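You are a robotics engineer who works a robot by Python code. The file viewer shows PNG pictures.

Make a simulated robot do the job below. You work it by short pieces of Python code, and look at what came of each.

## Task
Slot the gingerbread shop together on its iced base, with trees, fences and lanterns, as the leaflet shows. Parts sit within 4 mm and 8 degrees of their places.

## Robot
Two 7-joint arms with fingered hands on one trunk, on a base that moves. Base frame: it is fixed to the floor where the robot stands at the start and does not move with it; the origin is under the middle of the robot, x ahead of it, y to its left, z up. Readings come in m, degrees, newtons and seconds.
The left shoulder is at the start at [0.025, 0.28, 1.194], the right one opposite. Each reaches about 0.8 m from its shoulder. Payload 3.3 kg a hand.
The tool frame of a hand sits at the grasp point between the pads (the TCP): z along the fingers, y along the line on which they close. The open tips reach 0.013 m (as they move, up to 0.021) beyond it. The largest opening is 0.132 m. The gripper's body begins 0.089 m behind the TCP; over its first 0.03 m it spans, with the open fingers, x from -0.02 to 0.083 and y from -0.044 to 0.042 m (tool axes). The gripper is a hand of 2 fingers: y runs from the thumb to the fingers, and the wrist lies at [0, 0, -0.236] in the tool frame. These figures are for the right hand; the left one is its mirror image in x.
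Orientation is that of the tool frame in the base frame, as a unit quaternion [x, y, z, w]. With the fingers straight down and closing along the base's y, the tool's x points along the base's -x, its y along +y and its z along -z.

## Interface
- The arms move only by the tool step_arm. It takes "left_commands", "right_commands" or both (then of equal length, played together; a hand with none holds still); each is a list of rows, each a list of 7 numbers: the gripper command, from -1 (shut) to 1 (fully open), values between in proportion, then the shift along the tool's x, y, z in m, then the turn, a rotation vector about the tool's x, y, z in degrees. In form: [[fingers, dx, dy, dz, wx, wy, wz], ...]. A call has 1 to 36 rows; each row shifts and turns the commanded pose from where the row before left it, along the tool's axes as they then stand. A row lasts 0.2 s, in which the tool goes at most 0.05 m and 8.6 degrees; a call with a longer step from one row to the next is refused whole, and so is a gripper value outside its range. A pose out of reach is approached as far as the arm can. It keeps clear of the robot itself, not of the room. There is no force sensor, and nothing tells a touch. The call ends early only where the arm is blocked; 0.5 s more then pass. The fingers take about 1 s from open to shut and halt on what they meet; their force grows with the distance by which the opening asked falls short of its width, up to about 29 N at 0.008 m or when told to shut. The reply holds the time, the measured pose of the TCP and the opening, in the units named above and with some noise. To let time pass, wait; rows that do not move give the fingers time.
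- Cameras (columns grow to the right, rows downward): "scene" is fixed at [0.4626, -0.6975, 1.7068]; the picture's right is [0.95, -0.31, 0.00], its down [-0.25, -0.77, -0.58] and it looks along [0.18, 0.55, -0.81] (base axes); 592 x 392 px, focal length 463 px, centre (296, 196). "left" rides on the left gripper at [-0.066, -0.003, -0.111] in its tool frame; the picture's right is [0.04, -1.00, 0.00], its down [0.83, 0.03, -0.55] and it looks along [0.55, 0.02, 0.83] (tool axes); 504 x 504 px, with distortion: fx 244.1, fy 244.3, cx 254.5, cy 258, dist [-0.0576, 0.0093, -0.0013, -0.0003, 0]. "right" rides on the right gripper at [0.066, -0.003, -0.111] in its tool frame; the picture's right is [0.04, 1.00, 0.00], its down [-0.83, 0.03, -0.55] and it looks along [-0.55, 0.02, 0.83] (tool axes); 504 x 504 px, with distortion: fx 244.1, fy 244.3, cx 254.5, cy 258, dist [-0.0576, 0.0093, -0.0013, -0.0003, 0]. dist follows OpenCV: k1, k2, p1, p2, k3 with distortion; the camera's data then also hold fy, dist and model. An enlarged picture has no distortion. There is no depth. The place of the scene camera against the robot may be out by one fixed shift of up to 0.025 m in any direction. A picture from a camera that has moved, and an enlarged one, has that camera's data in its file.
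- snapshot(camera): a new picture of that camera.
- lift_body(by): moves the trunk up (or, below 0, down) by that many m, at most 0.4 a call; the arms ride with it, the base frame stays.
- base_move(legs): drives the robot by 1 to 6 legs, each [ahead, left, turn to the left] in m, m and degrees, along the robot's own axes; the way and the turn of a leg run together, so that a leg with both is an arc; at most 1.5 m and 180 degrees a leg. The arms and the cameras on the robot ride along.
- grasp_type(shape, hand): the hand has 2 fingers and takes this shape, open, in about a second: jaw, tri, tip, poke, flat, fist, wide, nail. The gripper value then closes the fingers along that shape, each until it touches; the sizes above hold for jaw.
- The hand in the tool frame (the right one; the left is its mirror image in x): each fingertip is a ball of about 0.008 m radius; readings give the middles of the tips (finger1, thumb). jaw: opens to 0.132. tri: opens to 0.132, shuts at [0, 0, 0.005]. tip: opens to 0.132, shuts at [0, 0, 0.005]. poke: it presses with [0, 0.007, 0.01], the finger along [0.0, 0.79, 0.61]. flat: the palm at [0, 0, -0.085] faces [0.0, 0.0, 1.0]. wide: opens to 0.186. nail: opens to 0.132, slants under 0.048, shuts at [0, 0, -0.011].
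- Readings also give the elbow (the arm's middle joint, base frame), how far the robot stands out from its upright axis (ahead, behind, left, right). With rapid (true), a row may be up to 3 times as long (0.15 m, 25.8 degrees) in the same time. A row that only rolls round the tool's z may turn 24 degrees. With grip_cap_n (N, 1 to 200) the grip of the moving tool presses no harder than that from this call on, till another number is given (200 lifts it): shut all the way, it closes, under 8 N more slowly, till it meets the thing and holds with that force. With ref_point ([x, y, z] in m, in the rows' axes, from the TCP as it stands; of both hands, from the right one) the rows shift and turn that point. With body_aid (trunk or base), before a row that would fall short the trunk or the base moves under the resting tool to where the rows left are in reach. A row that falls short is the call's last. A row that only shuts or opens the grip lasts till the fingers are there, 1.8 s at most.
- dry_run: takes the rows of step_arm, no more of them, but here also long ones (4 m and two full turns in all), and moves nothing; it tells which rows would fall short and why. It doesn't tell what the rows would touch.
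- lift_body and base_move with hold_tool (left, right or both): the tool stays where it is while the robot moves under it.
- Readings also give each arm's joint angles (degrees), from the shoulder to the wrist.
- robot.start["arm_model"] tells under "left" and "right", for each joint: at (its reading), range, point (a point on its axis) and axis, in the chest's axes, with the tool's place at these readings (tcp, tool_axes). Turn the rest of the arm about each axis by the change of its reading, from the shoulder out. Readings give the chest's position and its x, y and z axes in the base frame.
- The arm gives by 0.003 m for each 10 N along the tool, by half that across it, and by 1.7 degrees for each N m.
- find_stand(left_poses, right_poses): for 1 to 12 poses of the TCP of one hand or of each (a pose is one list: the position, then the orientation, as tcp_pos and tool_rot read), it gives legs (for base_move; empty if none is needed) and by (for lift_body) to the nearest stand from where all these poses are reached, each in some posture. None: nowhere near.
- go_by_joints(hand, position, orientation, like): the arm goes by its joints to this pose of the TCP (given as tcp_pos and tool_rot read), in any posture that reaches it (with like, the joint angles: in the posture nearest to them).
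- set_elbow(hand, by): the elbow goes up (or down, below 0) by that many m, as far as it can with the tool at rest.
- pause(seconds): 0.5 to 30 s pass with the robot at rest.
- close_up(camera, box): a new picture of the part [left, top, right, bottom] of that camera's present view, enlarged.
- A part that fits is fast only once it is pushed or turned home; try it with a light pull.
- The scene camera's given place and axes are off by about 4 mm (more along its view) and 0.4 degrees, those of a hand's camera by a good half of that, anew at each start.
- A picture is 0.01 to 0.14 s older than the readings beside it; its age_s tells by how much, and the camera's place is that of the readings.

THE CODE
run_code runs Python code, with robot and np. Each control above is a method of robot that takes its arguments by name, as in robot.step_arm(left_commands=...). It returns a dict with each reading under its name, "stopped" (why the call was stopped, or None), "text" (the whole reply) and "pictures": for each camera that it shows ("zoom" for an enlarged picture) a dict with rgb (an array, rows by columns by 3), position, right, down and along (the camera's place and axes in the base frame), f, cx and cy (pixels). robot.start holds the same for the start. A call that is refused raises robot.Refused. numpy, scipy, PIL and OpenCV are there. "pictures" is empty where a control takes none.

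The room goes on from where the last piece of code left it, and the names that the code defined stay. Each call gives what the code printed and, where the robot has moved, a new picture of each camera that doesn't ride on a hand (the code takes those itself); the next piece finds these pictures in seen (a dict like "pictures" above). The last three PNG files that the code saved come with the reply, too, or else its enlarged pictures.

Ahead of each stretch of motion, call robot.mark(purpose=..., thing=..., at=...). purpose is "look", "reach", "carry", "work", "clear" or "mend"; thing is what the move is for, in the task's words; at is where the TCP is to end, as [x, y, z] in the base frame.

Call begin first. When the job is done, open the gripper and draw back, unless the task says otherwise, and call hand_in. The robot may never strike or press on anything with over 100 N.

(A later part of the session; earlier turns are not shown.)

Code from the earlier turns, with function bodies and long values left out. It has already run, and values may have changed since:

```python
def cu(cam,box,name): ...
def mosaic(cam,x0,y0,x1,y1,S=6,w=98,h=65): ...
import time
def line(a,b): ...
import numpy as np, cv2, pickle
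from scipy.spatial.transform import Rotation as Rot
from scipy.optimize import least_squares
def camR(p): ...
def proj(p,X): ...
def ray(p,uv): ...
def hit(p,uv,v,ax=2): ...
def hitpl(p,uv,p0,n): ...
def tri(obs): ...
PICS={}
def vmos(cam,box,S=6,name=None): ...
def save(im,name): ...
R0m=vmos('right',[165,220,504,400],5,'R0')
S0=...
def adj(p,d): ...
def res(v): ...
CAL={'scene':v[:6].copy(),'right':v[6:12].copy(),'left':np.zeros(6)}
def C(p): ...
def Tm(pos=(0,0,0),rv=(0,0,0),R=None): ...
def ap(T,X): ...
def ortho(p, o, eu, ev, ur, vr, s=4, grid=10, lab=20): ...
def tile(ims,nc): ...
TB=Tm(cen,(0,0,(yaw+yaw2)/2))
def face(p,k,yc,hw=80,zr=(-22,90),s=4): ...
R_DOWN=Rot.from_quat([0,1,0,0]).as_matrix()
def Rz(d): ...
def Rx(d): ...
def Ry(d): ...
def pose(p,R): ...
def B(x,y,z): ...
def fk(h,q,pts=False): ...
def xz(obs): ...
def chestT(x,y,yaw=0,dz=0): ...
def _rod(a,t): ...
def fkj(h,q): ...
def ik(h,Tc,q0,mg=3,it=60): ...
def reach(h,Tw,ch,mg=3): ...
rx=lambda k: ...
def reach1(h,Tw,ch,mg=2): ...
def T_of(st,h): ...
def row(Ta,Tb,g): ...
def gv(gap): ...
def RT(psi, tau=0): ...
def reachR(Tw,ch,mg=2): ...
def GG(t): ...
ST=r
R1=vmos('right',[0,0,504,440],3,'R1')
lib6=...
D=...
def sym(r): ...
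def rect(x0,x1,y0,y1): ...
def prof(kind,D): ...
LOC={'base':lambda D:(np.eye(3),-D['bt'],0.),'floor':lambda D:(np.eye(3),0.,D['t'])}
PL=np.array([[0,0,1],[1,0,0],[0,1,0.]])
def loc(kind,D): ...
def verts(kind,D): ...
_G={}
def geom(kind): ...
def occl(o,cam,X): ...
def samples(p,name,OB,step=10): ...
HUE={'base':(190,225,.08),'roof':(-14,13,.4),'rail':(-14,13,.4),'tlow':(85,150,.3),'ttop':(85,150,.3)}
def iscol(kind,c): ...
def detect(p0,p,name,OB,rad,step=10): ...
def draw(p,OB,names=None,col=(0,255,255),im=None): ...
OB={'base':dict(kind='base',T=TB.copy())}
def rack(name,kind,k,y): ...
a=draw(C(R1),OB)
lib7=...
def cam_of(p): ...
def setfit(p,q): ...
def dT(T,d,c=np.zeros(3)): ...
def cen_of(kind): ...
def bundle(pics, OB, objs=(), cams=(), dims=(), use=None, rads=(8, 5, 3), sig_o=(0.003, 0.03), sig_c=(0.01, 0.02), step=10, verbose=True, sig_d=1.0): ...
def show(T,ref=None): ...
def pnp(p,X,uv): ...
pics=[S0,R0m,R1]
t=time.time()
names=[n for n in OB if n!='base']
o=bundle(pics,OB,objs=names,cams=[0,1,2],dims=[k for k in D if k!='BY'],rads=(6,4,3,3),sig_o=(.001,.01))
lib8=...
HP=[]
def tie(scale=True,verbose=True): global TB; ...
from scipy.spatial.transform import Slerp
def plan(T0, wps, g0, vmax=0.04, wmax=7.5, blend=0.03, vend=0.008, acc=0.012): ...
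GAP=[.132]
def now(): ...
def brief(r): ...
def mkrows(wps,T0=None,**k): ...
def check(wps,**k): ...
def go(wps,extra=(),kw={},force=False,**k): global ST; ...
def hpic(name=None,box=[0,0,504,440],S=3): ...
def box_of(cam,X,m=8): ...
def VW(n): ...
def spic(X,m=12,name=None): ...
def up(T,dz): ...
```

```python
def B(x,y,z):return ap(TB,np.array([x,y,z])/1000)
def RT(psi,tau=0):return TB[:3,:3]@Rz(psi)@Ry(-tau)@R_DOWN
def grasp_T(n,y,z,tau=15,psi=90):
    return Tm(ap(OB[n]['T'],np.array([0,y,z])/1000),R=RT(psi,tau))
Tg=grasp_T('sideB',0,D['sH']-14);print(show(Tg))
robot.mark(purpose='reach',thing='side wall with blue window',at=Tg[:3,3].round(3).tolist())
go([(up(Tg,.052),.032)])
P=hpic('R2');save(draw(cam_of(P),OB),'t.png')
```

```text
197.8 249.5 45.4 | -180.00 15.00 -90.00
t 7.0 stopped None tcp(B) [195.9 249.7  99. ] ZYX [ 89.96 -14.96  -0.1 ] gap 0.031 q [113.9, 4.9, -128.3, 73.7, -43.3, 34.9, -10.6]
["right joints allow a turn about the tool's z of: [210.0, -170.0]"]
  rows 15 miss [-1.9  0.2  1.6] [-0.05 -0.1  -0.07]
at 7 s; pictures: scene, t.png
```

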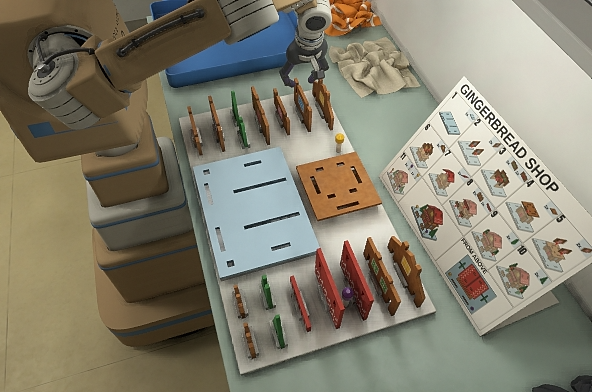

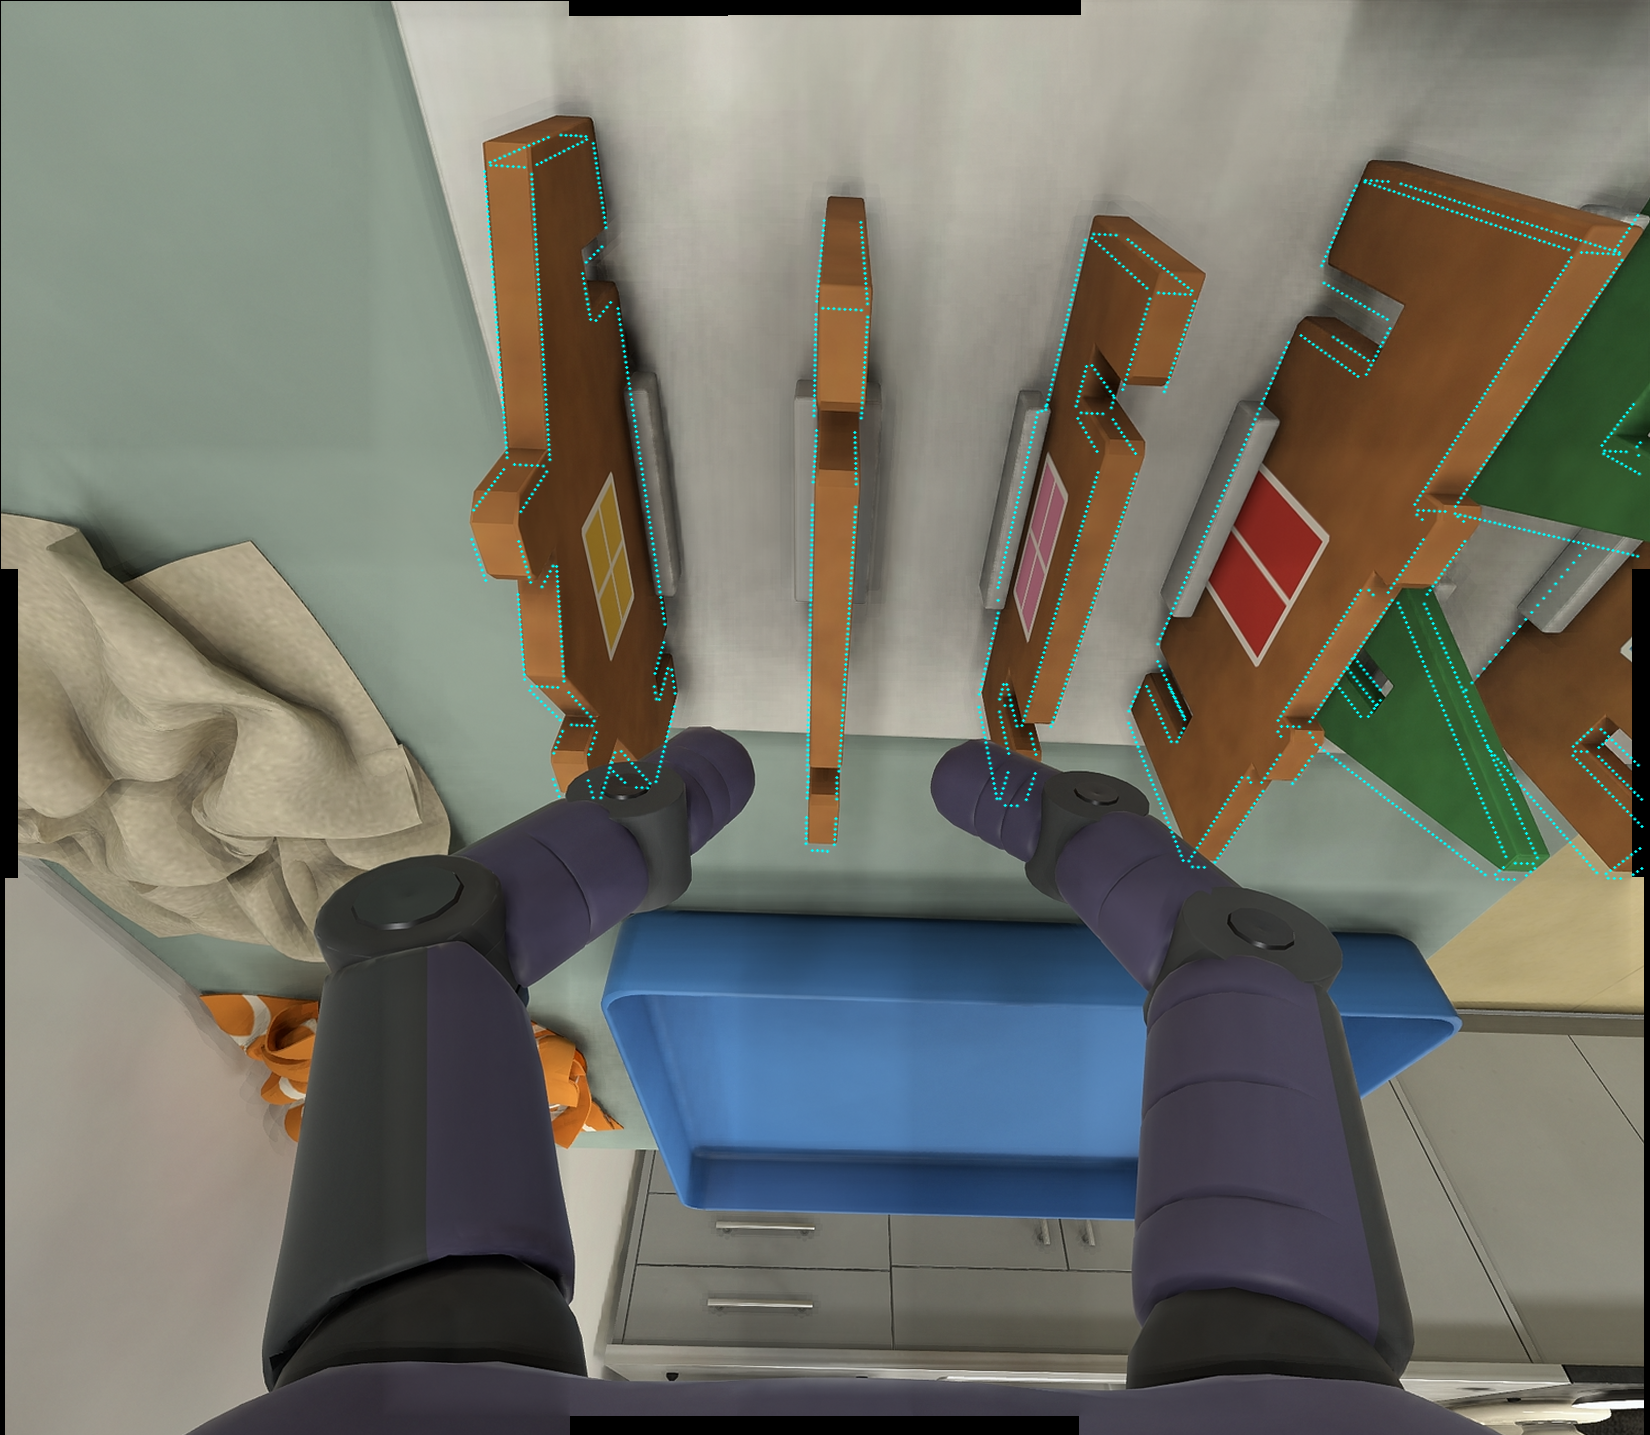

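```python
c=cam_of(P);setfit(P,adj(c,np.array([0,.004,0,0,0,0])))
o=bundle([P],OB,cams=[0],rads=(14,10,6,3))
names=[n for n in OB if n!='base']
o=bundle([S0,R0m,R1,P],OB,objs=names,cams=[0,1,2,3],dims=[k for k in D if k!='BY'],rads=(4,3),sig_o=(.001,.01))
HP.append(P);tie();print(TB[:3,3],{k:round(v,1) for k,v in D.items()})
T=now();tips=ap(T,ST['right_fingertips']);print(ST['right_fingertips'],proj(cam_of(P),tips),proj(C(P),tips))
Sh=spic(ap(T,[[0,.06,0.02],[0,-.06,0.02],[0.08,0,-.12],[0,.06,-.14],[0,-.06,-.14]]),8)
im=Sh['rgb'].copy()
for u in proj(C(Sh),tips):cv2.circle(im,tuple(u.astype(int)),3,(255,0,0),-1)
save(cv2.resize(im,None,fx=1.5,fy=1.5,interpolation=cv2.INTER_CUBIC),'t.png')
```

```text
pic 0 n 903 med 0.48;
 pic 0 n 2548 med 0.16; pic 1 n 1840 med 0.19; pic 2 n 1992 med 0.18; pic 3 n 904 med 0.25;
shift [ 1.2 -1.2 -0.1] rot [-0.01  0.01  0.04] scale 0.9989 cal [-1.1  1.   1.1] [0.17 0.02 0.  ]
 sd [0.8 0.9 2.7 0.5 0.5 2.1 2.5 1.  1.8 2.  0.9 1.6 1.8]
  res [ 0.1 -0.1 -0.1] [-0.04 -0.   -0.05]
  res [-0.1 -0.   0.1] [ 0.14 -0.01  0.1 ]
  res [-0.   0.1  0. ] [ 0.01 -0.06 -0.06]
[ 0.561449   -0.1185726   0.83107634] {'t': 7.8, 'sw': 9.6, 'BX': 107.6, 'BY': 149.6, 'bt': 7.6, 'hx': 30.0, 'hy': 49.9, 'ssl': 62.8, 'tx': 30.0, 'ty': 117.7, 'tsl': 20.9, 'fx': -87.8, 'fy': 61.9, 'fsl': 30.9, 'lx': -79.8, 'ly': 124.8, 'ls': 7.3, 'sW': 61.7, 'sH': 76.6, 'sx': 39.9, 'ns': 5.0, 'sD': 42.1, 'wW': 71.6, 'wH': 69.2, 'wD': 35.9, 'tb0': 18.4, 'tb1': 33.6, 'tbH': 76.3, 'uH': 56.3, 'uT': 7.1, 'uL': 25.7, 'uD': 30.5, 'gE': 44.1, 'gP': 88.7, 'g0': 20.3, 'g1': 33.8, 'gT': 90.2, 'gD': 24.9, 'rW': 63.8, 'rL': 98.4, 'rhw': 5.3, 'rh0': 57.1, 'rh1': 81.3, 'aW': 54.6, 'aH': 31.7, 'aL': 24.3, 'eW': 30.7, 'eT': 9.7, 'eL': 19.0, 'eH': 70.8, 'eD': 37.6, 'eP': 13.9, 'pW': 29.2, 'pH': 94.1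, 'pT': 2.9, 'pD': 31.8, 'cW': 29.8, 'cH': 40.6, 'cV': 30.7, 'FW': 75.7, 'F0': -89.7, 'F1': 65.8, 'Fhx': 5.1, 'Fh0': 16.9, 'Fh1': 35.0, 'Fsl': 25.9, 'Fax': -74.8, 'Fal': 25.8}
[[0.0004, 0.0243, 0.0047], [0.0004, -0.0242, 0.0047]] [[977.26879635 778.76781534]
 [707.35359379 768.77258415]] [[976.1301511  779.23114801]
 [706.36946146 769.21989215]]
at 7 s; pictures: t.png
```

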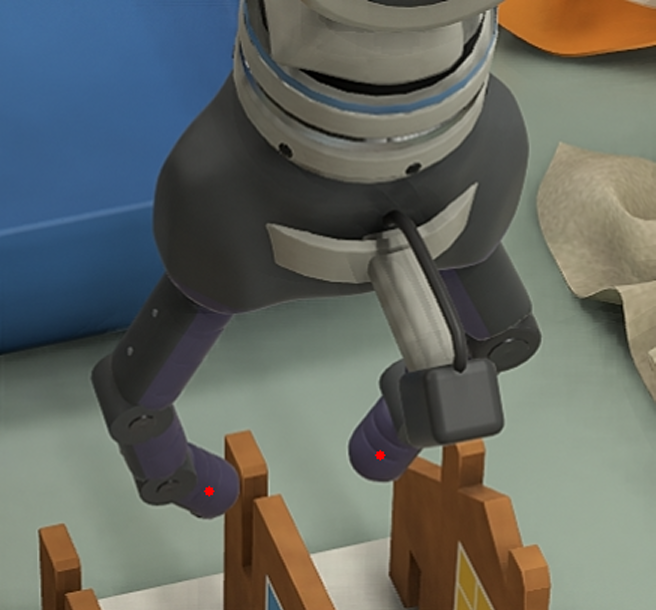

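```python
c=cam_of(P);Ti=np.linalg.inv(T)
for n,u,xx in[('pip',(405,900),.012),('pip',(1262,930),.012),('dip',(625,790),.010),('dip',(1095,795),.010),('pipout',(315,925),.011),('dipout',(567,797),.009),('tipin',(755,775),0),('tipin',(931,787),0)]:
    print(n,(ap(Ti,hitpl(c,u,ap(T,[xx,0,0]),T[:3,0]))*1000).round(1))
def true_tool(p):
    # tool pose in the model frame, from the fitted camera and the hand-eye calibration
    q=C(p);c=cam_of(p)
    Tq=Tm(q['position'],R=camR(q).T);Tc=Tm(c['position'],R=camR(c).T)
    return Tc@np.linalg.inv(Tq)@p['T']
print(show(true_tool(P)),'/',show(T));print(show(OB['sideB']['T']))
```

```text
pip [ 12.  -48.6 -49. ]
pip [ 12.   45.4 -49.3]
dip [ 10.  -31.9 -20.3]
dip [ 10.   37.  -16.7]
pipout [ 11.  -56.6 -52.4]
dipout [  9.  -40.  -21.1]
tipin [  0.  -15.6   3.8]
tipin [ 0.  15.7  1.8]
195.0 250.9 99.2 | -179.83 14.97 -90.12 / 194.8 250.8 99.2 | -179.89 14.96 -90.08
197.6 249.4 -17.3 | 0.02 0.02 -0.00
at 7 s; pictures: none, as the robot has not moved
```

```python
def shut():
    return [[-1,0,0,0,0,0,0]]
Tg=grasp_T('sideB',0,D['sH']-13)
go([(Tg,.026)],extra=shut(),vmax=.025)
print(ST['right_fingertips'])
HELD=dict(n='sideB',G=np.linalg.inv(now())@OB['sideB']['T'])
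```

```text
t 9.8 stopped None tcp(B) [198.1 249.9  46. ] ZYX [ 9.000e+01 -1.487e+01 -4.000e-02] gap 0.0036 q [105.4, 4.3, -127.3, 69.5, -43.9, 29.7, -14.7]
["right joints allow a turn about the tool's z of: [220.0, -170.0]"]
  rows 5 miss [ 0.4  0.5 -0.3] [-0.13 -0.04 -0.01]
[[0.0004, 0.0108, 0.0051], [-0.0002, -0.0079, 0.0033]]
at 10 s; pictures: scene
```

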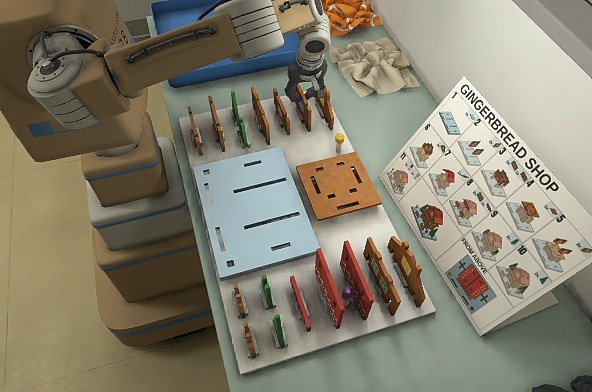

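```python
def look(held=None,scene=True,rads=(10,6,3),around=None,box=[0,0,504,440],S=3,sig=(.003,.06),out='t.png',crop=None):
    global PH,PS
    PH=hpic(box=box,S=S);ps=[PH]
    if held:OB[held]['T']=now()@HELD['G']
    stat=[n for n in OB if n!=held]
    o=bundle([PH],OB,cams=[0],use=stat,rads=(8,5,3),sig_c=(.002,.004),verbose=False)
    TT=true_tool(PH)
    if held:OB[held]['T']=TT@HELD['G']
    if scene:
        X=VW(held) if around is None else np.vstack([VW(n) for n in around]);PS=spic(X);PS['fit']=dict(S0['fit']);ps.append(PS)
    if held:
        o=bundle(ps,OB,objs=[held],use=[held],rads=rads,sig_o=sig,step=6);G=np.linalg.inv(TT)@OB[held]['T']
        print('held',held,show(OB[held]['T']),' sd',(o['sd'][held]*[1e3,1e3,1e3,57,57,57]).round(2),' slip',show(G,HELD['G']));HELD['G']=G
    print('tool',show(TT),' read',show(now()))
    view(ps,[held] if held else None,out,crop);return TT
def view(ps,names=None,out='t.png',crop=None,Hh=640):
    ims=[]
    for p in ps:
        c=cam_of(p);im=draw(c,OB,col=(255,255,0))
        if names:im=draw(c,OB,names,im=im)
        if p['cam']=='right':
            x0,y0,x1,y1=crop or (400,0,1250,1000);im=im[y0:y1,x0:x1]
        k=Hh/im.shape[0];k=min(k,900/im.shape[1]);im=cv2.resize(im,None,fx=k,fy=k,interpolation=cv2.INTER_AREA if k<1 else cv2.INTER_CUBIC)
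        ims.append(np.pad(im,((0,max(0,Hh+1-im.shape[0])),(0,4),(0,0))))
    save(np.hstack(ims),out)
TT=look('sideB')
```

```text
pic 0 n 234 med 0.77; pic 1 n 132 med 0.70;
held sideB 197.7 254.8 -19.6 | 2.85 -0.22 0.39  sd [0.03 0.24 0.24 0.19 0.05 0.03]  slip -0.8 5.7 -2.8 | 2.80 -0.26 0.48
tool 199.0 249.6 46.5 | -179.98 14.90 -90.10  read 198.1 249.9 46.0 | -179.96 14.87 -90.00
at 10 s; pictures: t.png
```

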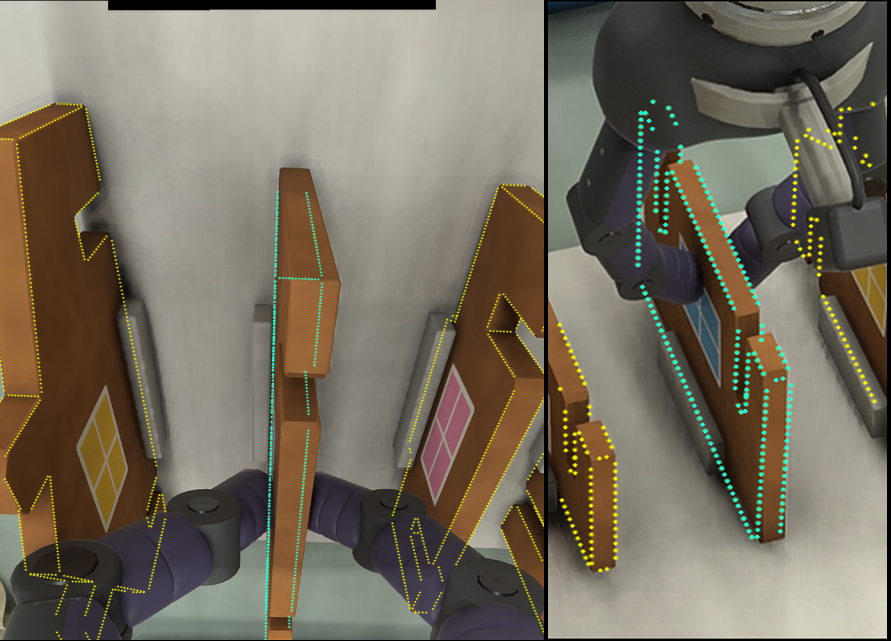

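```python
src=open('lib7.py').read().replace("cn={n:cen_of(OB[n]['kind']) for n in objs}","cn={n:OB[n].get('piv',cen_of(OB[n]['kind'])) for n in objs}");open('lib7.py','w').write(src);exec(src)
lib9=r'''
rng=np.random.default_rng(0)
def score(ps,n):
    tot=0;N=0
    for p in ps:
        c=cam_of(p);s=detect(p,c,n,OB,2,6);N+=len(samples(c,n,OB,6))
        if len(s):
            V=geom(OB[n]['kind'])['V'];X=ap(OB[n]['T'],V[s[:,0].astype(int)]*(1-s[:,2:3])+V[s[:,1].astype(int)]*s[:,2:3])
            r=((proj(c,X)-s[:,6:8])*s[:,3:5]).sum(1);tot+=np.exp(-.5*(r/.7)**2).sum()
    return tot,N
def fitobj(ps,n,ns=14,sp=(.0012,.03),sig=(.002,.06),seeds=()):
    T0=OB[n]['T'].copy();pv=OB[n].get('piv',cen_of(OB[n]['kind']));res=[]
    for i in range(ns+len(seeds)):
        OB[n]['T']=seeds[i-ns] if i>=ns else dT(T0,rng.normal(size=6)*(np.repeat(sp,3) if len(sp)==2 else sp)*(i>0),pv)
        try:bundle(ps,OB,objs=[n],use=[n],rads=(12,7,4,3),sig_o=sig,step=8,verbose=False)
        except Exception as ex:continue
        res.append((score(ps,n),OB[n]['T'].copy()))
    res.sort(key=lambda a:-a[0][0]);OB[n]['T']=res[0][1]
    o=bundle(ps,OB,objs=[n],use=[n],rads=(3,2.5),sig_o=sig,step=5,verbose=False)
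    print(' fit',n,show(OB[n]['T']),' scores',[int(a[0][0]) for a in res[:5]],'of',res[0][0][1],' sd',(o['sd'][n]*[1e3,1e3,1e3,57,57,57]).round(2),'med',[round(v[1],2) for v in o['stat'].values()])
    return o
def look(held=None,scene=True,around=None,box=[0,0,504,440],S=3,out='t.png',crop=None,ns=14,sp=(.0012,.03),add=True,new=True):
    global PH,PS
    if new:PH=hpic(box=box,S=S)
    ps=[PH]
    if held:OB[held]['T']=now()@HELD['G']
    stat=[n for n in OB if n!=held]
    o=bundle([PH],OB,cams=[0],use=stat,rads=(8,5,3,2.5),sig_c=(.002,.004),verbose=False)
    v=list(o['stat'].values());print(' cam n',sum(a for a,b in v),'med %.2f'%(sum(a*b for a,b in v)/max(1,sum(a for a,b in v))),'sd',(o['sdc']*[1e3,1e3,1e3,57,57,57]).round(2))
    TT=true_tool(PH)
    if add and new:HP.append(PH)
    if held:OB[held]['T']=TT@HELD['G'];OB[held]['piv']=ap(np.linalg.inv(HELD['G']),[0,0,.005])
    if scene:
        if new:X=np.vstack([VW(n) for n in (around or [held])]);PS=spic(X);PS['fit']=dict(S0['fit'])
        ps.append(PS)
    if held:
        fitobj(ps,held,ns,sp);G=np.linalg.inv(TT)@OB[held]['T'];print(' slip',show(G,HELD['G']));HELD['G']=G
    print(' tool',show(TT),' read',show(now()))
    view(ps,[held] if held else None,out,crop);return TT
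'''
open('lib9.py','w').write(lib9);exec(lib9)
HELD['G']=np.linalg.inv(TT)@TB@Tm(np.array([197.6,249.4,-17.3])/1000)
t=time.time();TT=look('sideB',new=False);print(time.time()-t)
```

```text
cam n 625 med 0.36 sd [0.07 0.07 0.05 0.03 0.02 0.02]
 fit sideB 198.2 249.5 -16.0 | 0.49 -1.66 -0.32  scores [434, 426, 416, 281, 210] of 598  sd [0.02 0.07 0.12 0.08 0.03 0.02] med [0.33, 0.14]
 slip 0.6 0.1 1.3 | 0.48 -1.67 -0.33
 tool 199.0 249.5 46.5 | -179.99 14.90 -90.09  read 198.1 249.9 46.0 | -179.96 14.87 -90.00
6.479762315750122
at 10 s; pictures: t.png
```

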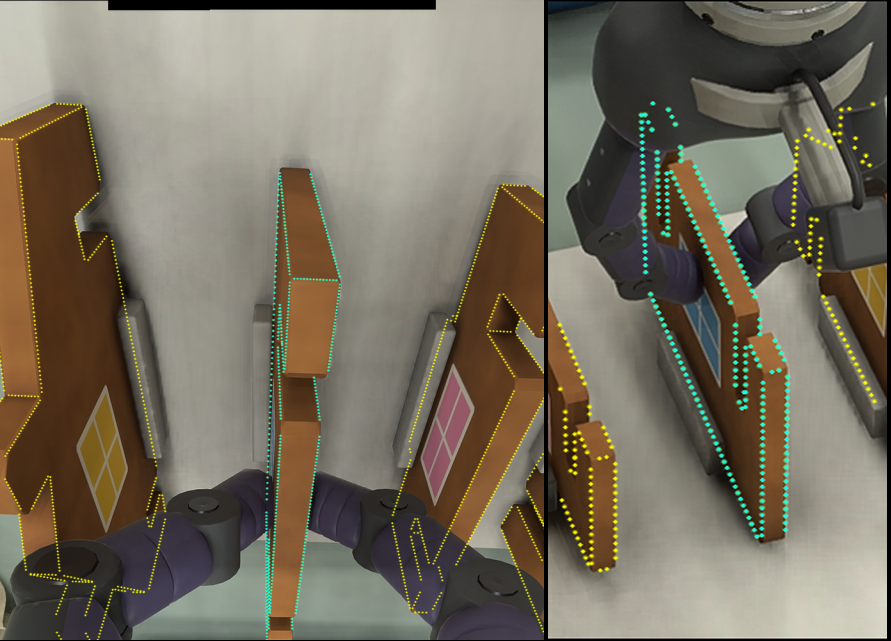

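```python
for p,L in[(R1,[((360,778),.01),((1312,822),.01),((320,915),.012),((1367,962),.012)]),(PH,[((400+203*1.5625,505*1.5625),.01),((400+395*1.5625,502*1.5625),.01),((400+62*1.5625,563*1.5625),.012),((400+505*1.5625,582*1.5625),.012)])]:
    T=true_tool(p);c=cam_of(p);print([(ap(np.linalg.inv(T),hitpl(c,u,ap(T,[xx,0,0]),T[:3,0]))*1000).round(0)[1:].tolist() for u,xx in L])
lib10=r'''
from scipy.ndimage import distance_transform_edt as edt, map_coordinates
_SD={}
def sdf(o,X):
    k=o['kind'];g=geom(k)
    if k not in _SD:
        M=np.pad(g['M'][::2,::2],120);_SD[k]=(edt(1-M)-edt(M))/4-.15
    P=ap(np.linalg.inv(o['T']),X)@g['L']*1000;ij=(P[:,:2]-g['lo'][:2])*4+120;S=_SD[k]
    cl=np.clip(ij,0,np.array(S.shape[::-1])-1);d2=map_coordinates(S,cl[:,::-1].T,order=1);ex=np.linalg.norm(ij-cl,axis=1)/4;d2=np.where(ex>0,np.maximum(d2,ex+25),d2)
    dw=np.maximum(g['lo'][2]-.1-P[:,2],P[:,2]-g['hi'][2]-.1)
    return np.where((d2<0)&(dw<0),np.maximum(d2,dw),np.hypot(d2.clip(0),dw.clip(0)))
def handsph(gap):
    h=gap*500;S=[]
    for s in(1,-1):
        J=np.array([[0,s*(h+8.5),5,8.5],[0,s*np.interp(h,[0,15.5,66],[23,35.5,72]),np.interp(h,[0,15.5,66],[-15,-18,-21]),11],[0,s*np.interp(h,[0,15.5,66],[39,47,63]),np.interp(h,[0,66],[-47,-53]),14],[0,s*30,-92,13]])
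        for a,b in zip(J,J[1:]):S+=[a+(b-a)*t for t in np.linspace(0,1,5)]
    S+=[[0,y,-110,22] for y in(-24,-12,0,12,24)]+[[0,0,z,36] for z in(-140,-160,-180)]+[[0,0,z,48] for z in(-210,-240)]+[[74,-3,-120,20],[50,-3,-135,14],[-40,0,-140,20]]
    S=np.array(S,float);return S[:,:3]/1000,S[:,3]
def surf(kind):
    g=geom(kind);V=g['V'];return np.vstack([V[a]+(V[b]-V[a])*np.linspace(0,1,2+int(np.linalg.norm(V[a]-V[b])/.004))[:,None] for a,b,_,_ in g['E']])
LAN={}
def dist_all(X,r,skip=()):
    out={n:(sdf(o,X)-r).min() for n,o in OB.items() if n not in skip}
    Pb=ap(np.linalg.inv(TB),X)*1000;out['tray']=(Pb[:,2]+17-r).min()
    for n,c in LAN.items():
        if n in skip:continue
        c=ap(np.linalg.inv(TB),c)*1000;d=Pb-c;d[:,2]-=d[:,2].clip(0,43);out[n]=(np.linalg.norm(d,axis=1)-11.5-r).min()
    return out
def clear(wps,held=None,skip=(),T0=None,G=None,g0=None,thr=12,handfn=None,**k):
    T0=now() if T0 is None else T0;k={**k};Ts,gs=plan(T0,wps,GAP[0] if g0 is None else g0,**k)
    Ts=[T0]+Ts;gs=np.r_[gs[0],gs];res={};G=HELD['G'] if (G is None and held) else G
    Sp=surf(OB[held]['kind']) if held else None
    for i in range(1,len(Ts)):
        Dl=np.linalg.inv(Ts[i-1])@Ts[i];rv=Rot.from_matrix(Dl[:3,:3]).as_rotvec()
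        for f in(.33,.66,1):
            T=Ts[i-1]@Tm(Dl[:3,3]*f,rv*f);c,r=(handfn or handsph)(max(gs[i],.004))
            for tag,dd in[('hand',dist_all(ap(T,c),r,(held,)+tuple(skip)))]+([('part',dist_all(ap(T@G,Sp),0,(held,)))] if held else []):
                for n,d in dd.items():
                    if d<res.get((tag,n),(thr,))[0]:res[(tag,n)]=(d,i)
    print(' clear(%d rows):'%(len(Ts)-1),', '.join('%s-%s %.1f@%d'%(a,b,*v) for (a,b),v in res.items()) or 'all')
def PB(x,y,z,yaw=0):return TB@Tm(np.array([x,y,z])/1000,R=Rz(yaw))
def tool_for(Tp):return Tp@np.linalg.inv(HELD['G'])
'''
open('lib10.py','w').write(lib10);exec(lib10)
for n,obs in dict(yellow=[(S0,(1021,418)),(R1,(996,957))],purple=[(S0,(1069,1358)),(R1,(195,712))]).items():
    X,e=tri([(cam_of(p),u) for p,u in obs]);print(n,(ap(np.linalg.inv(TB),X)*1000).round(1),e);LAN[n]=np.r_[X[:2],TB[2,3]-.0173]
Tt=PB(D['hx'],D['hy'],12,-90);Th=tool_for(Tt);T=now()
Tmid=Tm(B(90,110,150),R=RT(30,15))
W=[(up(T,.02),0,.015),(up(T,.105),0),(Tmid,0),(Th,0)]
clear(W,'sideB');check(W)
```

```text
[[-71.0, -15.0], [71.0, -18.0], [-57.0, -49.0], [58.0, -51.0]]
[[-17.0, -18.0], [27.0, -13.0], [-39.0, -44.0], [40.0, -45.0]]
yellow [243.6 105.6  43. ] [np.float64(0.0011557928396344404), np.float64(0.0011557928396344448)]
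purple [ 117.3 -269.8   42.1] [np.float64(0.0001345634005005668), np.float64(0.00013456340050057035)]
 clear(18 rows): hand-gabL 9.7@1, part-tray 4.0@1
18 rows: every row is in reach
at 10 s; pictures: scene
```

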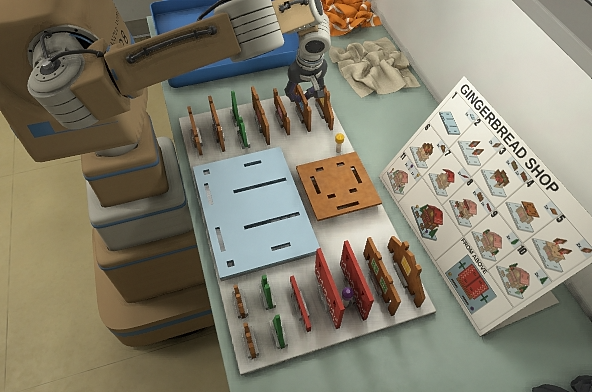

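```python
robot.mark(purpose='carry',thing='side wall with blue window',at=tool_for(PB(D['hx'],D['hy'],-7.6,-90))[:3,3].round(3).tolist())
go(W);print(ST['right_fingertips'])
TT=look('sideB')
```

```text
t 14.5 stopped None tcp(B) [31.8 46.1 73.6] ZYX [  0.03 -14.14   2.02] gap 0.0038 q [117.5, 46.7, -121.3, 143.8, -67.8, -13.1, 92.5]
["right joints allow a turn about the tool's z of: [80.0, -260.0]"]
  rows 18 miss [ 1.3 -1.2 -0.8] [0.3  0.28 0.32]
[[-0.0001, 0.0096, 0.005], [-0.0002, -0.0079, 0.0033]]
 cam n 1200 med 0.27 sd [0.05 0.06 0.05 0.02 0.01 0.01]
 fit sideB 28.8 47.4 12.2 | -0.42 -0.77 -90.20  scores [547, 547, 543, 344, 315] of 675  sd [0.02 0.04 0.08 0.06 0.03 0.02] med [0.23, 0.17]
 slip 0.3 -2.9 0.8 | -0.15 -1.00 -0.46
 tool 32.5 44.8 73.7 | 178.05 14.15 179.98  read 31.8 46.1 73.6 | 177.98 14.14 -179.97
at 15 s; pictures: scene, t.png
```

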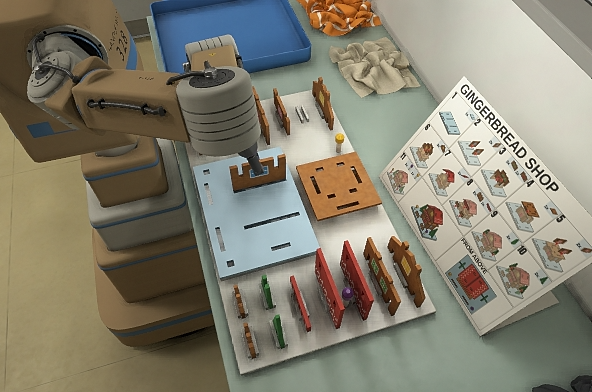

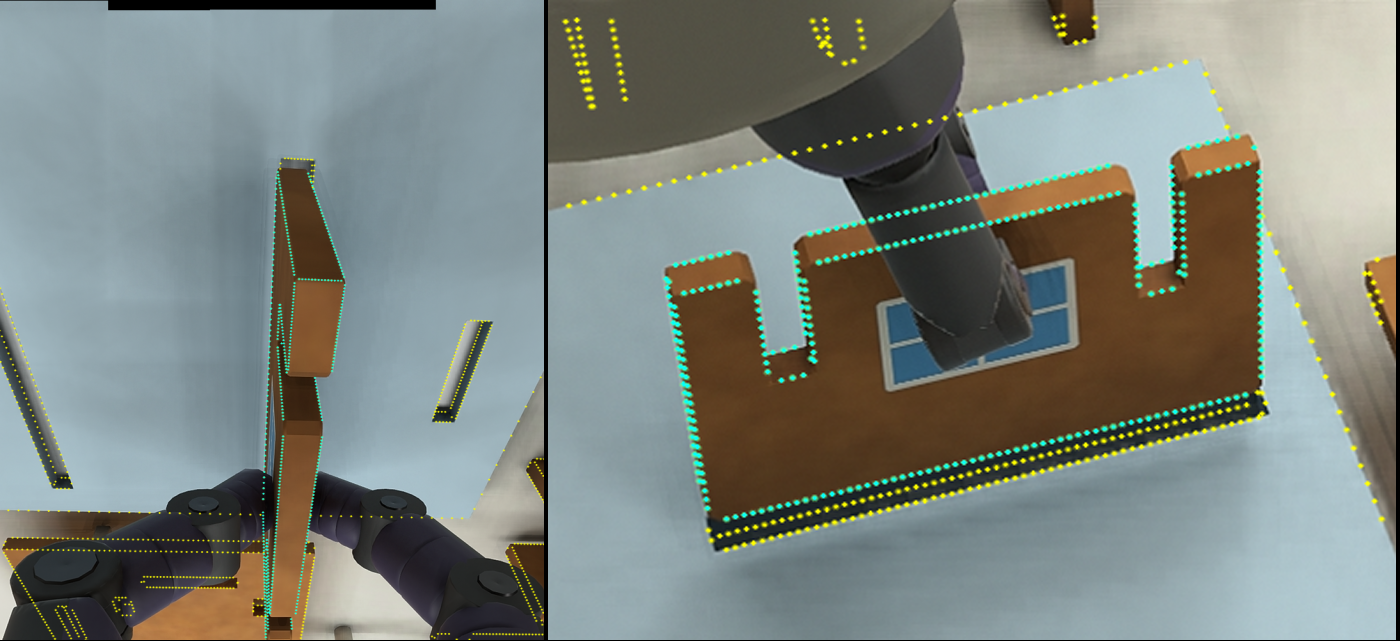

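```python
def Tcam(p):return Tm(p['position'],R=camR(p).T)
for p in HP:
    M=np.linalg.inv(p['T'])@Tcam(p);print((M[:3,3]*1000).round(2),np.degrees(Rot.from_matrix(M[:3,:3]).as_rotvec()).round(3))
b=robot.snapshot(camera='right')['pictures']['right'];print(b['position'],PH['position'])
```

```text
[  65.92   -0.9  -111.37] [-26.766 -25.638  84.903]
[  66.84   -2.   -111.03] [-26.63  -25.762  84.949]
[  64.75   -3.26 -111.69] [-26.736 -25.619  84.855]
[  67.24   -0.96 -112.21] [-26.697 -25.649  84.896]
[ 0.501 -0.077  0.997] [ 0.501 -0.077  0.997]
at 15 s; pictures: none, as the robot has not moved
```

```python
tie()
R2=PICS['R2']
TTC=np.linalg.inv(true_tool(R2))@Tcam(cam_of(R2));print((TTC[:3,3]*1000).round(2))
Ms=[np.linalg.inv(p['T'])@Tcam(C(p)) for p in HP];print(np.mean([M[:3,3] for M in Ms],0)*1000)
# fingertip balls in the R2 picture, as a direct check
c=cam_of(R2);Tt_=Tcam(c)@np.linalg.inv(TTC);im=R2['rgb'].copy()
for tp in [[0.0004, 0.0243, 0.0047], [0.0004, -0.0242, 0.0047]]:
    X=ap(Tt_,tp);u=proj(c,X)[0];cv2.circle(im,tuple((u*8).astype(int)),int(8*c['f']*.0085/((X-c['position'])@c['along'])),(255,255,0),1,cv2.LINE_AA,3)
save(cv2.resize(im[700:860,620:1080],None,fx=2,fy=2),'t.png')
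```

```text
shift [ 0.3  0.4 -0.9] rot [ 0.01 -0.    0.07] scale 1.0005 cal [-1.3  0.9  1.9] [0.18 0.   0.05]
 sd [0.8 0.8 2.4 0.5 0.5 2.  2.2 0.8 1.7 1.6 0.8 1.5 1.6]
  res [ 0. -0. -0.] [-0.03 -0.   -0.03]
  res [-0.3  0.5  0.1] [ 0.16 -0.01  0.12]
  res [-0.   0.1 -0.1] [ 0.01 -0.04 -0.04]
  res [ 0.3 -0.6 -0. ] [-0.04 -0.   -0.04]
[  62.88   -4.47 -110.57]
[  64.31743645   -2.99579173 -110.46002939]
at 15 s; pictures: t.png
```

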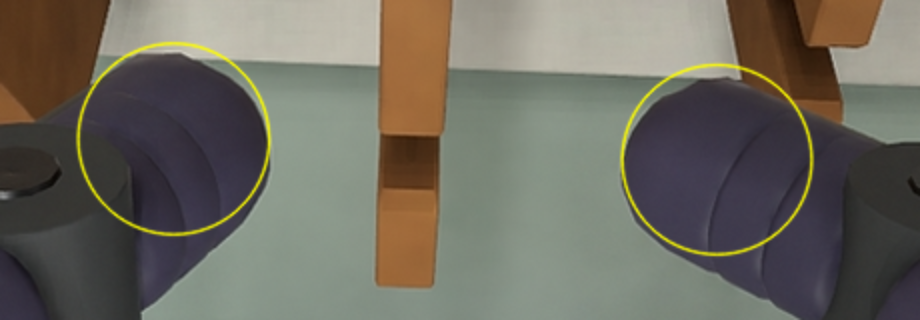

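```python
TTC=Tm([.0640,-.0043,-.1102],R=Rot.from_matrix([M[:3,:3] for M in Ms]).mean().as_matrix())
lib11=r'''
def true_tool(p):return Tcam(cam_of(p))@np.linalg.inv(TTC)
def read_tool():
    b=robot.snapshot(camera='right')['pictures']['right'];b['cam']='right';return Tcam(C(b))@np.linalg.inv(TTC)
EST=[None]
def now():return EST[0]
def err(T,E):return '%s %s'%((TB[:3,:3].T@(T[:3,3]-E[:3,3])*1000).round(1),np.degrees(Rot.from_matrix(T[:3,:3]@E[:3,:3].T).as_rotvec()).round(2))
def go(wps,extra=(),kw={},force=False,**k):
    global ST
    rows=mkrows(wps,**k)+list(extra)
    if not force:
        tx=robot.dry_run(right_commands=rows)['text']
        if 'fall short' in tx:print('NOT MOVED',tx);raise RuntimeError('dry run')
    ST=robot.step_arm(right_commands=rows,**kw);GAP[0]=(rows[-1][0]+1)/2*.132
    E=wps[-1][0];T=read_tool();EST[0]=E.copy()
    ex=[l for l in ST['text'].split('\n') if not l.startswith(('time','left_','right_','right joints','trunk travel','robot x','stands out','chest'))]
    print('go t',ST['time'],'rows',len(rows),'miss',err(T,E),'gap',ST['right_finger_gap'],'q',np.round(ST['right_joint angles']).astype(int).tolist(),ex or '')
    if ST['stopped'] or np.linalg.norm(T[:3,3]-E[:3,3])>.004:
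        EST[0]=T
        if ST['stopped']:raise RuntimeError('stopped '+str(ST['stopped']))
    return ST
def drive(legs,**k):
    global ST
    ST=robot.base_move(legs=legs,**k);EST[0]=read_tool();print('base',ST['robot x, y, heading'],ST['stopped'],'tool',show(now()))
def lift(by,**k):
    global ST
    ST=robot.lift_body(by=by,**k);EST[0]=read_tool();print('chest',ST['chest position'],ST['stopped'],'tool',show(now()))
'''
open('lib11.py','w').write(lib11);exec(lib11)
src=open('lib9.py').read().replace("print(' tool',show(TT),' read',show(now()))","print(' tool',show(TT),' vs plan',err(TT,now()));EST[0]=TT");open('lib9.py','w').write(src);exec(src)
EST[0]=true_tool(PH);HELD['G']=np.linalg.inv(now())@OB['sideB']['T'];print(show(OB['sideB']['T']),show(now()))
go([(tool_for(PB(D['hx'],D['hy'],2.5,-90)),0)],vmax=.01,vend=.005)
TT=look('sideB',ns=5)
```

```text
28.8 47.4 12.2 | -0.42 -0.77 -90.20 30.3 47.1 75.1 | 178.03 14.12 179.94
go t 15.4 rows 2 miss [-0.1  0.5  0.1] [-0.14  0.04 -0.13] gap 0.0038 q [117, 47, -123, 143, -66, -15, 91] 
 cam n 1180 med 0.31 sd [0.05 0.06 0.05 0.02 0.01 0.01]
 fit sideB 30.3 50.2 2.6 | -0.10 -0.13 -90.18  scores [537, 537, 289, 280, 242] of 670  sd [0.02 0.04 0.08 0.06 0.03 0.02] med [0.25, 0.14]
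 slip 0.0 -0.0 -0.1 | -0.04 -0.03 -0.01
 tool 31.5 49.1 65.5 | 177.33 14.49 179.80  vs plan [0.4 0.4 0.1] [-0.09  0.06 -0.17]
at 15 s; pictures: scene, t.png
```

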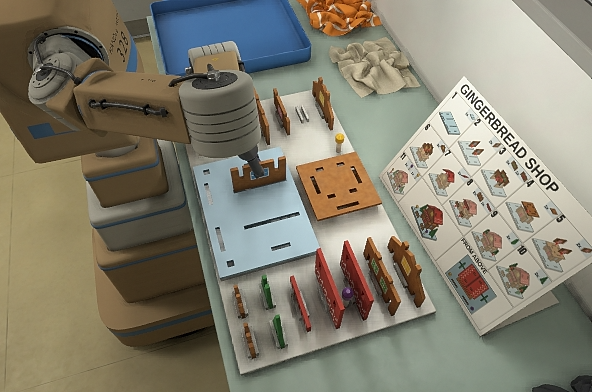

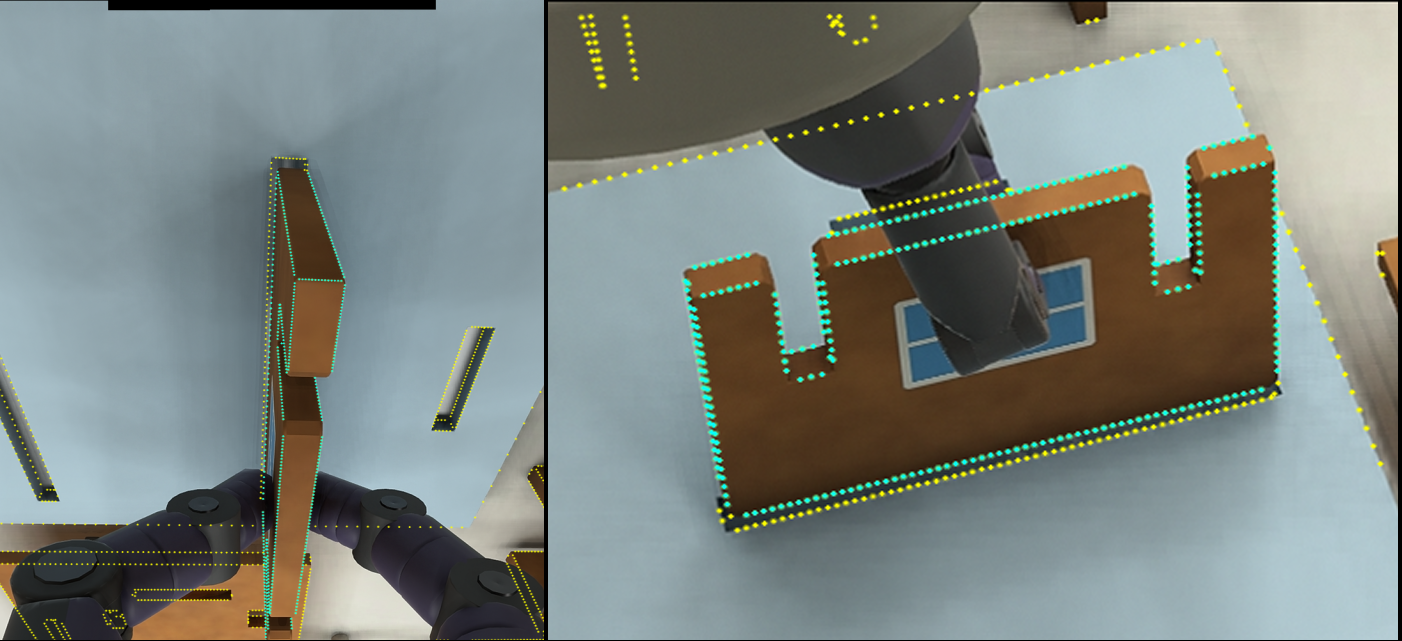

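```python
go([(tool_for(PB(D['hx'],D['hy'],-7.6-2.5,-90)),0)],vmax=.005,vend=.003)
Tcmd=now().copy()
TT=look('sideB',ns=8)
```

```text
go t 16.2 rows 3 miss [-1.6  1.4  8.3] [ 0.04 -0.61 -0.13] gap 0.0056 q [116, 47, -124, 143, -65, -17, 91] 
 cam n 1173 med 0.35 sd [0.05 0.06 0.05 0.02 0.01 0.01]
 fit sideB 29.6 50.6 0.7 | -0.16 -0.51 -90.18  scores [545, 544, 544, 259, 254] of 679  sd [0.02 0.04 0.08 0.06 0.03 0.02] med [0.2, 0.18]
 slip 0.2 -1.0 2.1 | -0.70 -0.50 -0.02
 tool 31.0 49.6 61.6 | 177.21 15.12 179.79  vs plan [ 1.5 -0.6  0.4] [-0.05  0.08 -0.03]
at 16 s; pictures: scene, t.png
```

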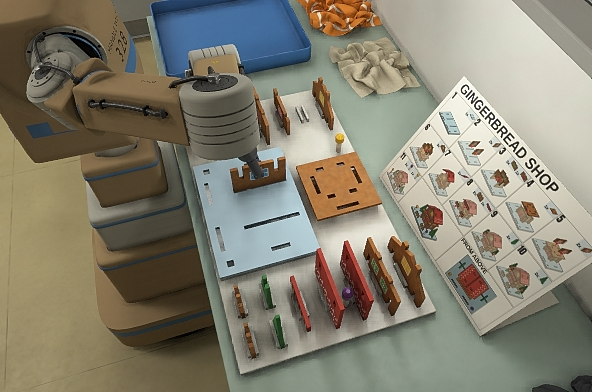

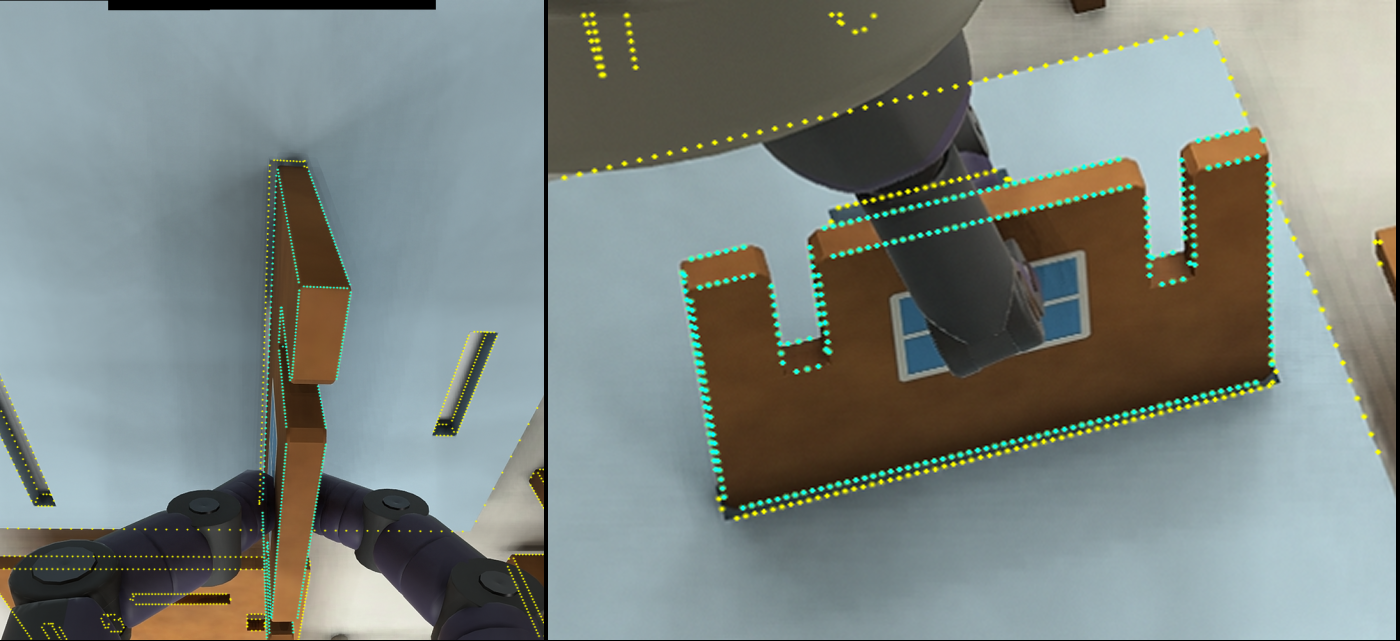

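```python
def zoomat(cam,X,w=None):
    b=robot.snapshot(camera=cam)['pictures'][cam];b['cam']=cam;u=proj(C(b),X)[0];w=w or (30 if cam=='scene' else 42)
    h=w*b['rgb'].shape[0]/b['rgb'].shape[1]
    return robot.close_up(camera=cam,box=[int(u[0]-w/2),int(u[1]-h/2),int(u[0]+w/2),int(u[1]+h/2)])['pictures']['zoom']['rgb']
gam=lambda im,g=.6:(255*(im/255.)**g).astype(np.uint8)
save(gam(tile([zoomat('right',B(-30,50,0)),zoomat('scene',B(-28,50,0),22),zoomat('scene',B(88,50,0),22)],3)),'t.png')
print(ST['right_fingertips'])
```

```text
[[-0.0002, 0.0097, 0.0039], [0.0004, -0.0067, 0.0024]]
at 16 s; pictures: t.png
```

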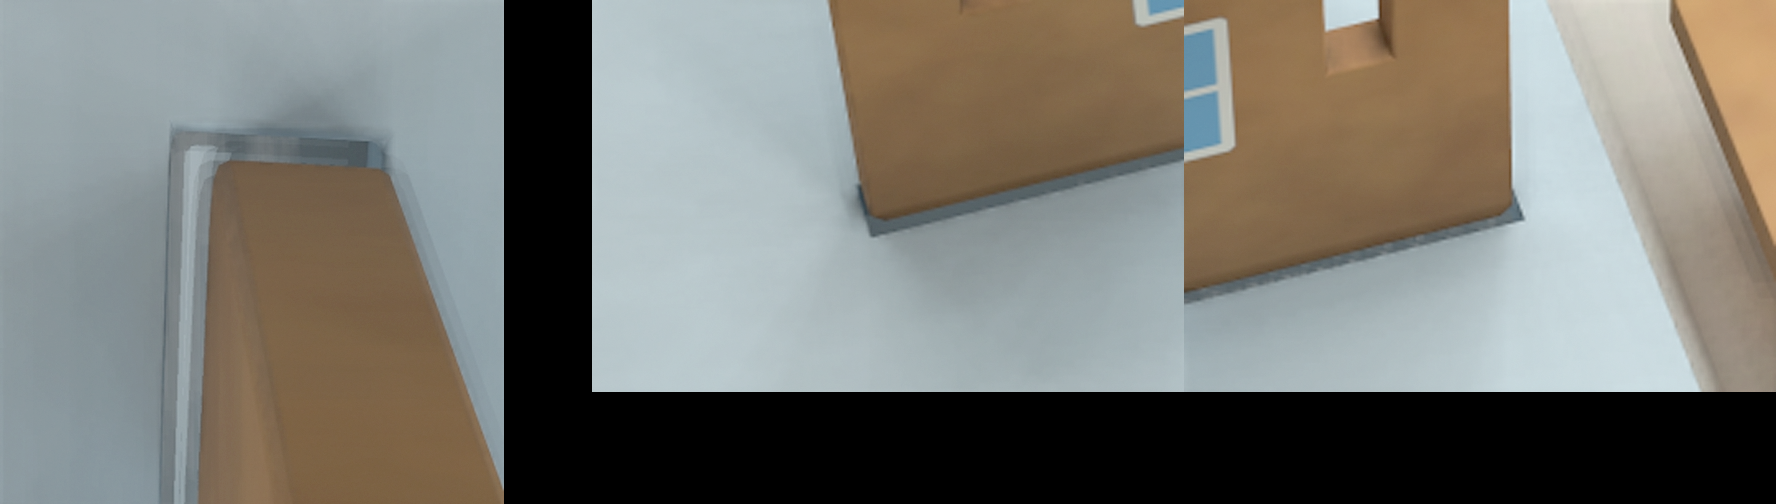

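```python
def zpic(cam,X,w,ref):
    b=robot.snapshot(camera=cam)['pictures'][cam];b['cam']=cam;u=proj(C(b),X)[0];h=w*b['rgb'].shape[0]/b['rgb'].shape[1]
    x0=int(np.clip(u[0]-w/2,0,b['rgb'].shape[1]-w));y0=int(np.clip(u[1]-h/2,0,b['rgb'].shape[0]-h))
    p=robot.close_up(camera=cam,box=[x0,y0,int(x0+w),int(y0+h)])['pictures']['zoom'];p['cam']=cam;p['fit']=ref['fit'];return p
def zdraw(p,names,g=.6):
    im=gam(p['rgb'],g);c=cam_of(p)
    for n,col in zip(names,[(255,255,0),(0,255,255),(255,0,255),(0,255,0)]):
        for u in samples(c,n,OB,12)[:,6:8]:cv2.circle(im,tuple(np.round((u-.5)*8).astype(int)),8,col,-1,cv2.LINE_AA,3)
    return im
a=zpic('right',B(-30,50,0),42,PH);b=zpic('right',ap(OB['sideB']['T'],[0,-.055,.076]),84,PH);c=zpic('right',B(80,-50,0),60,PH)
save(tile([zdraw(p,['base','sideB']) for p in(a,b,c)],3),'t.png')
```

```text
at 16 s; pictures: t.png
```

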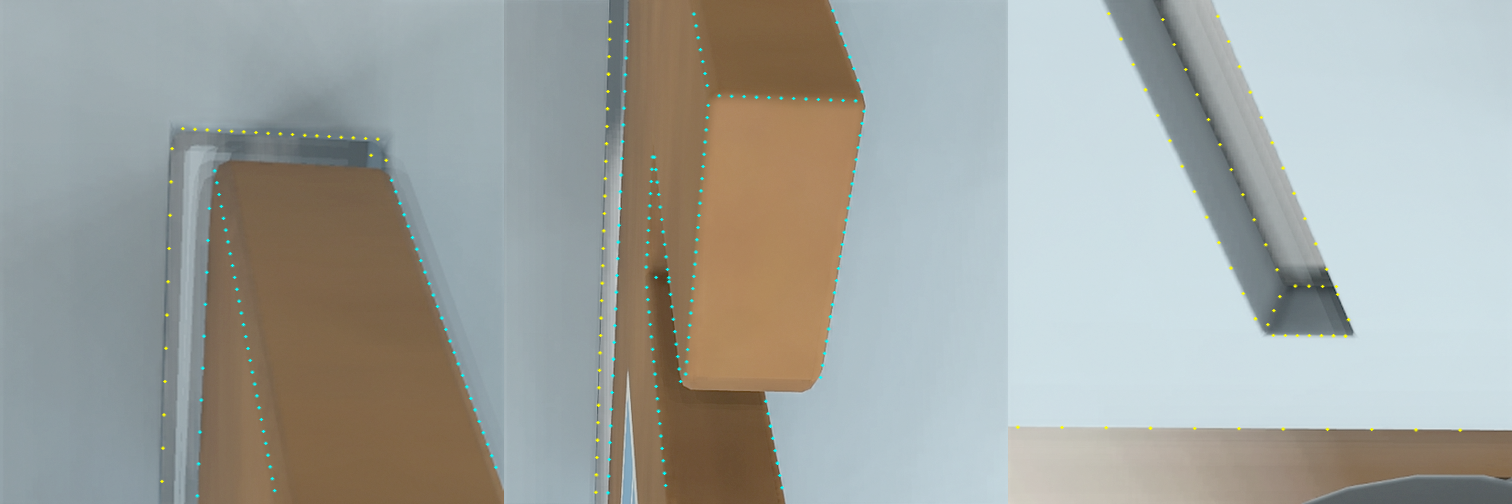

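```python
robot.mark(purpose='mend',thing='side wall with blue window',at=(Tcmd[:3,3]+[0,-.0006,.0105]).round(3).tolist())
EST[0]=Tcmd.copy();print(show(Tcmd))
go([(Tm([0,-.0006,.0105])@Tcmd,0)],vmax=.006,vend=.004);print(ST['right_fingertips'])
TT=look('sideB',ns=6,out='u.png')
```

```text
29.5 50.1 61.2 | 177.15 15.19 179.81
go t 17.1 rows 2 miss [ 0.9 -0.3 -9.9] [-0.08  0.57 -0.07] gap 0.0062 q [116, 47, -123, 143, -66, -16, 91] 
[[-0.0002, 0.0097, 0.0039], [0.0004, -0.0067, 0.0024]]
 cam n 1183 med 0.33 sd [0.05 0.06 0.05 0.02 0.01 0.01]
 fit sideB 30.2 49.3 -0.1 | 0.08 -0.78 -90.25  scores [531, 530, 236, 225, 220] of 672  sd [0.02 0.04 0.08 0.06 0.03 0.02] med [0.22, 0.21]
 slip 0.0 0.8 -1.4 | 0.64 -0.26 -0.08
 tool 31.3 48.3 62.2 | 177.21 14.73 179.79  vs plan [ 0.9 -0.9  0.4] [ 0.02 -0.1   0.04]
at 17 s; pictures: scene, u.png
```

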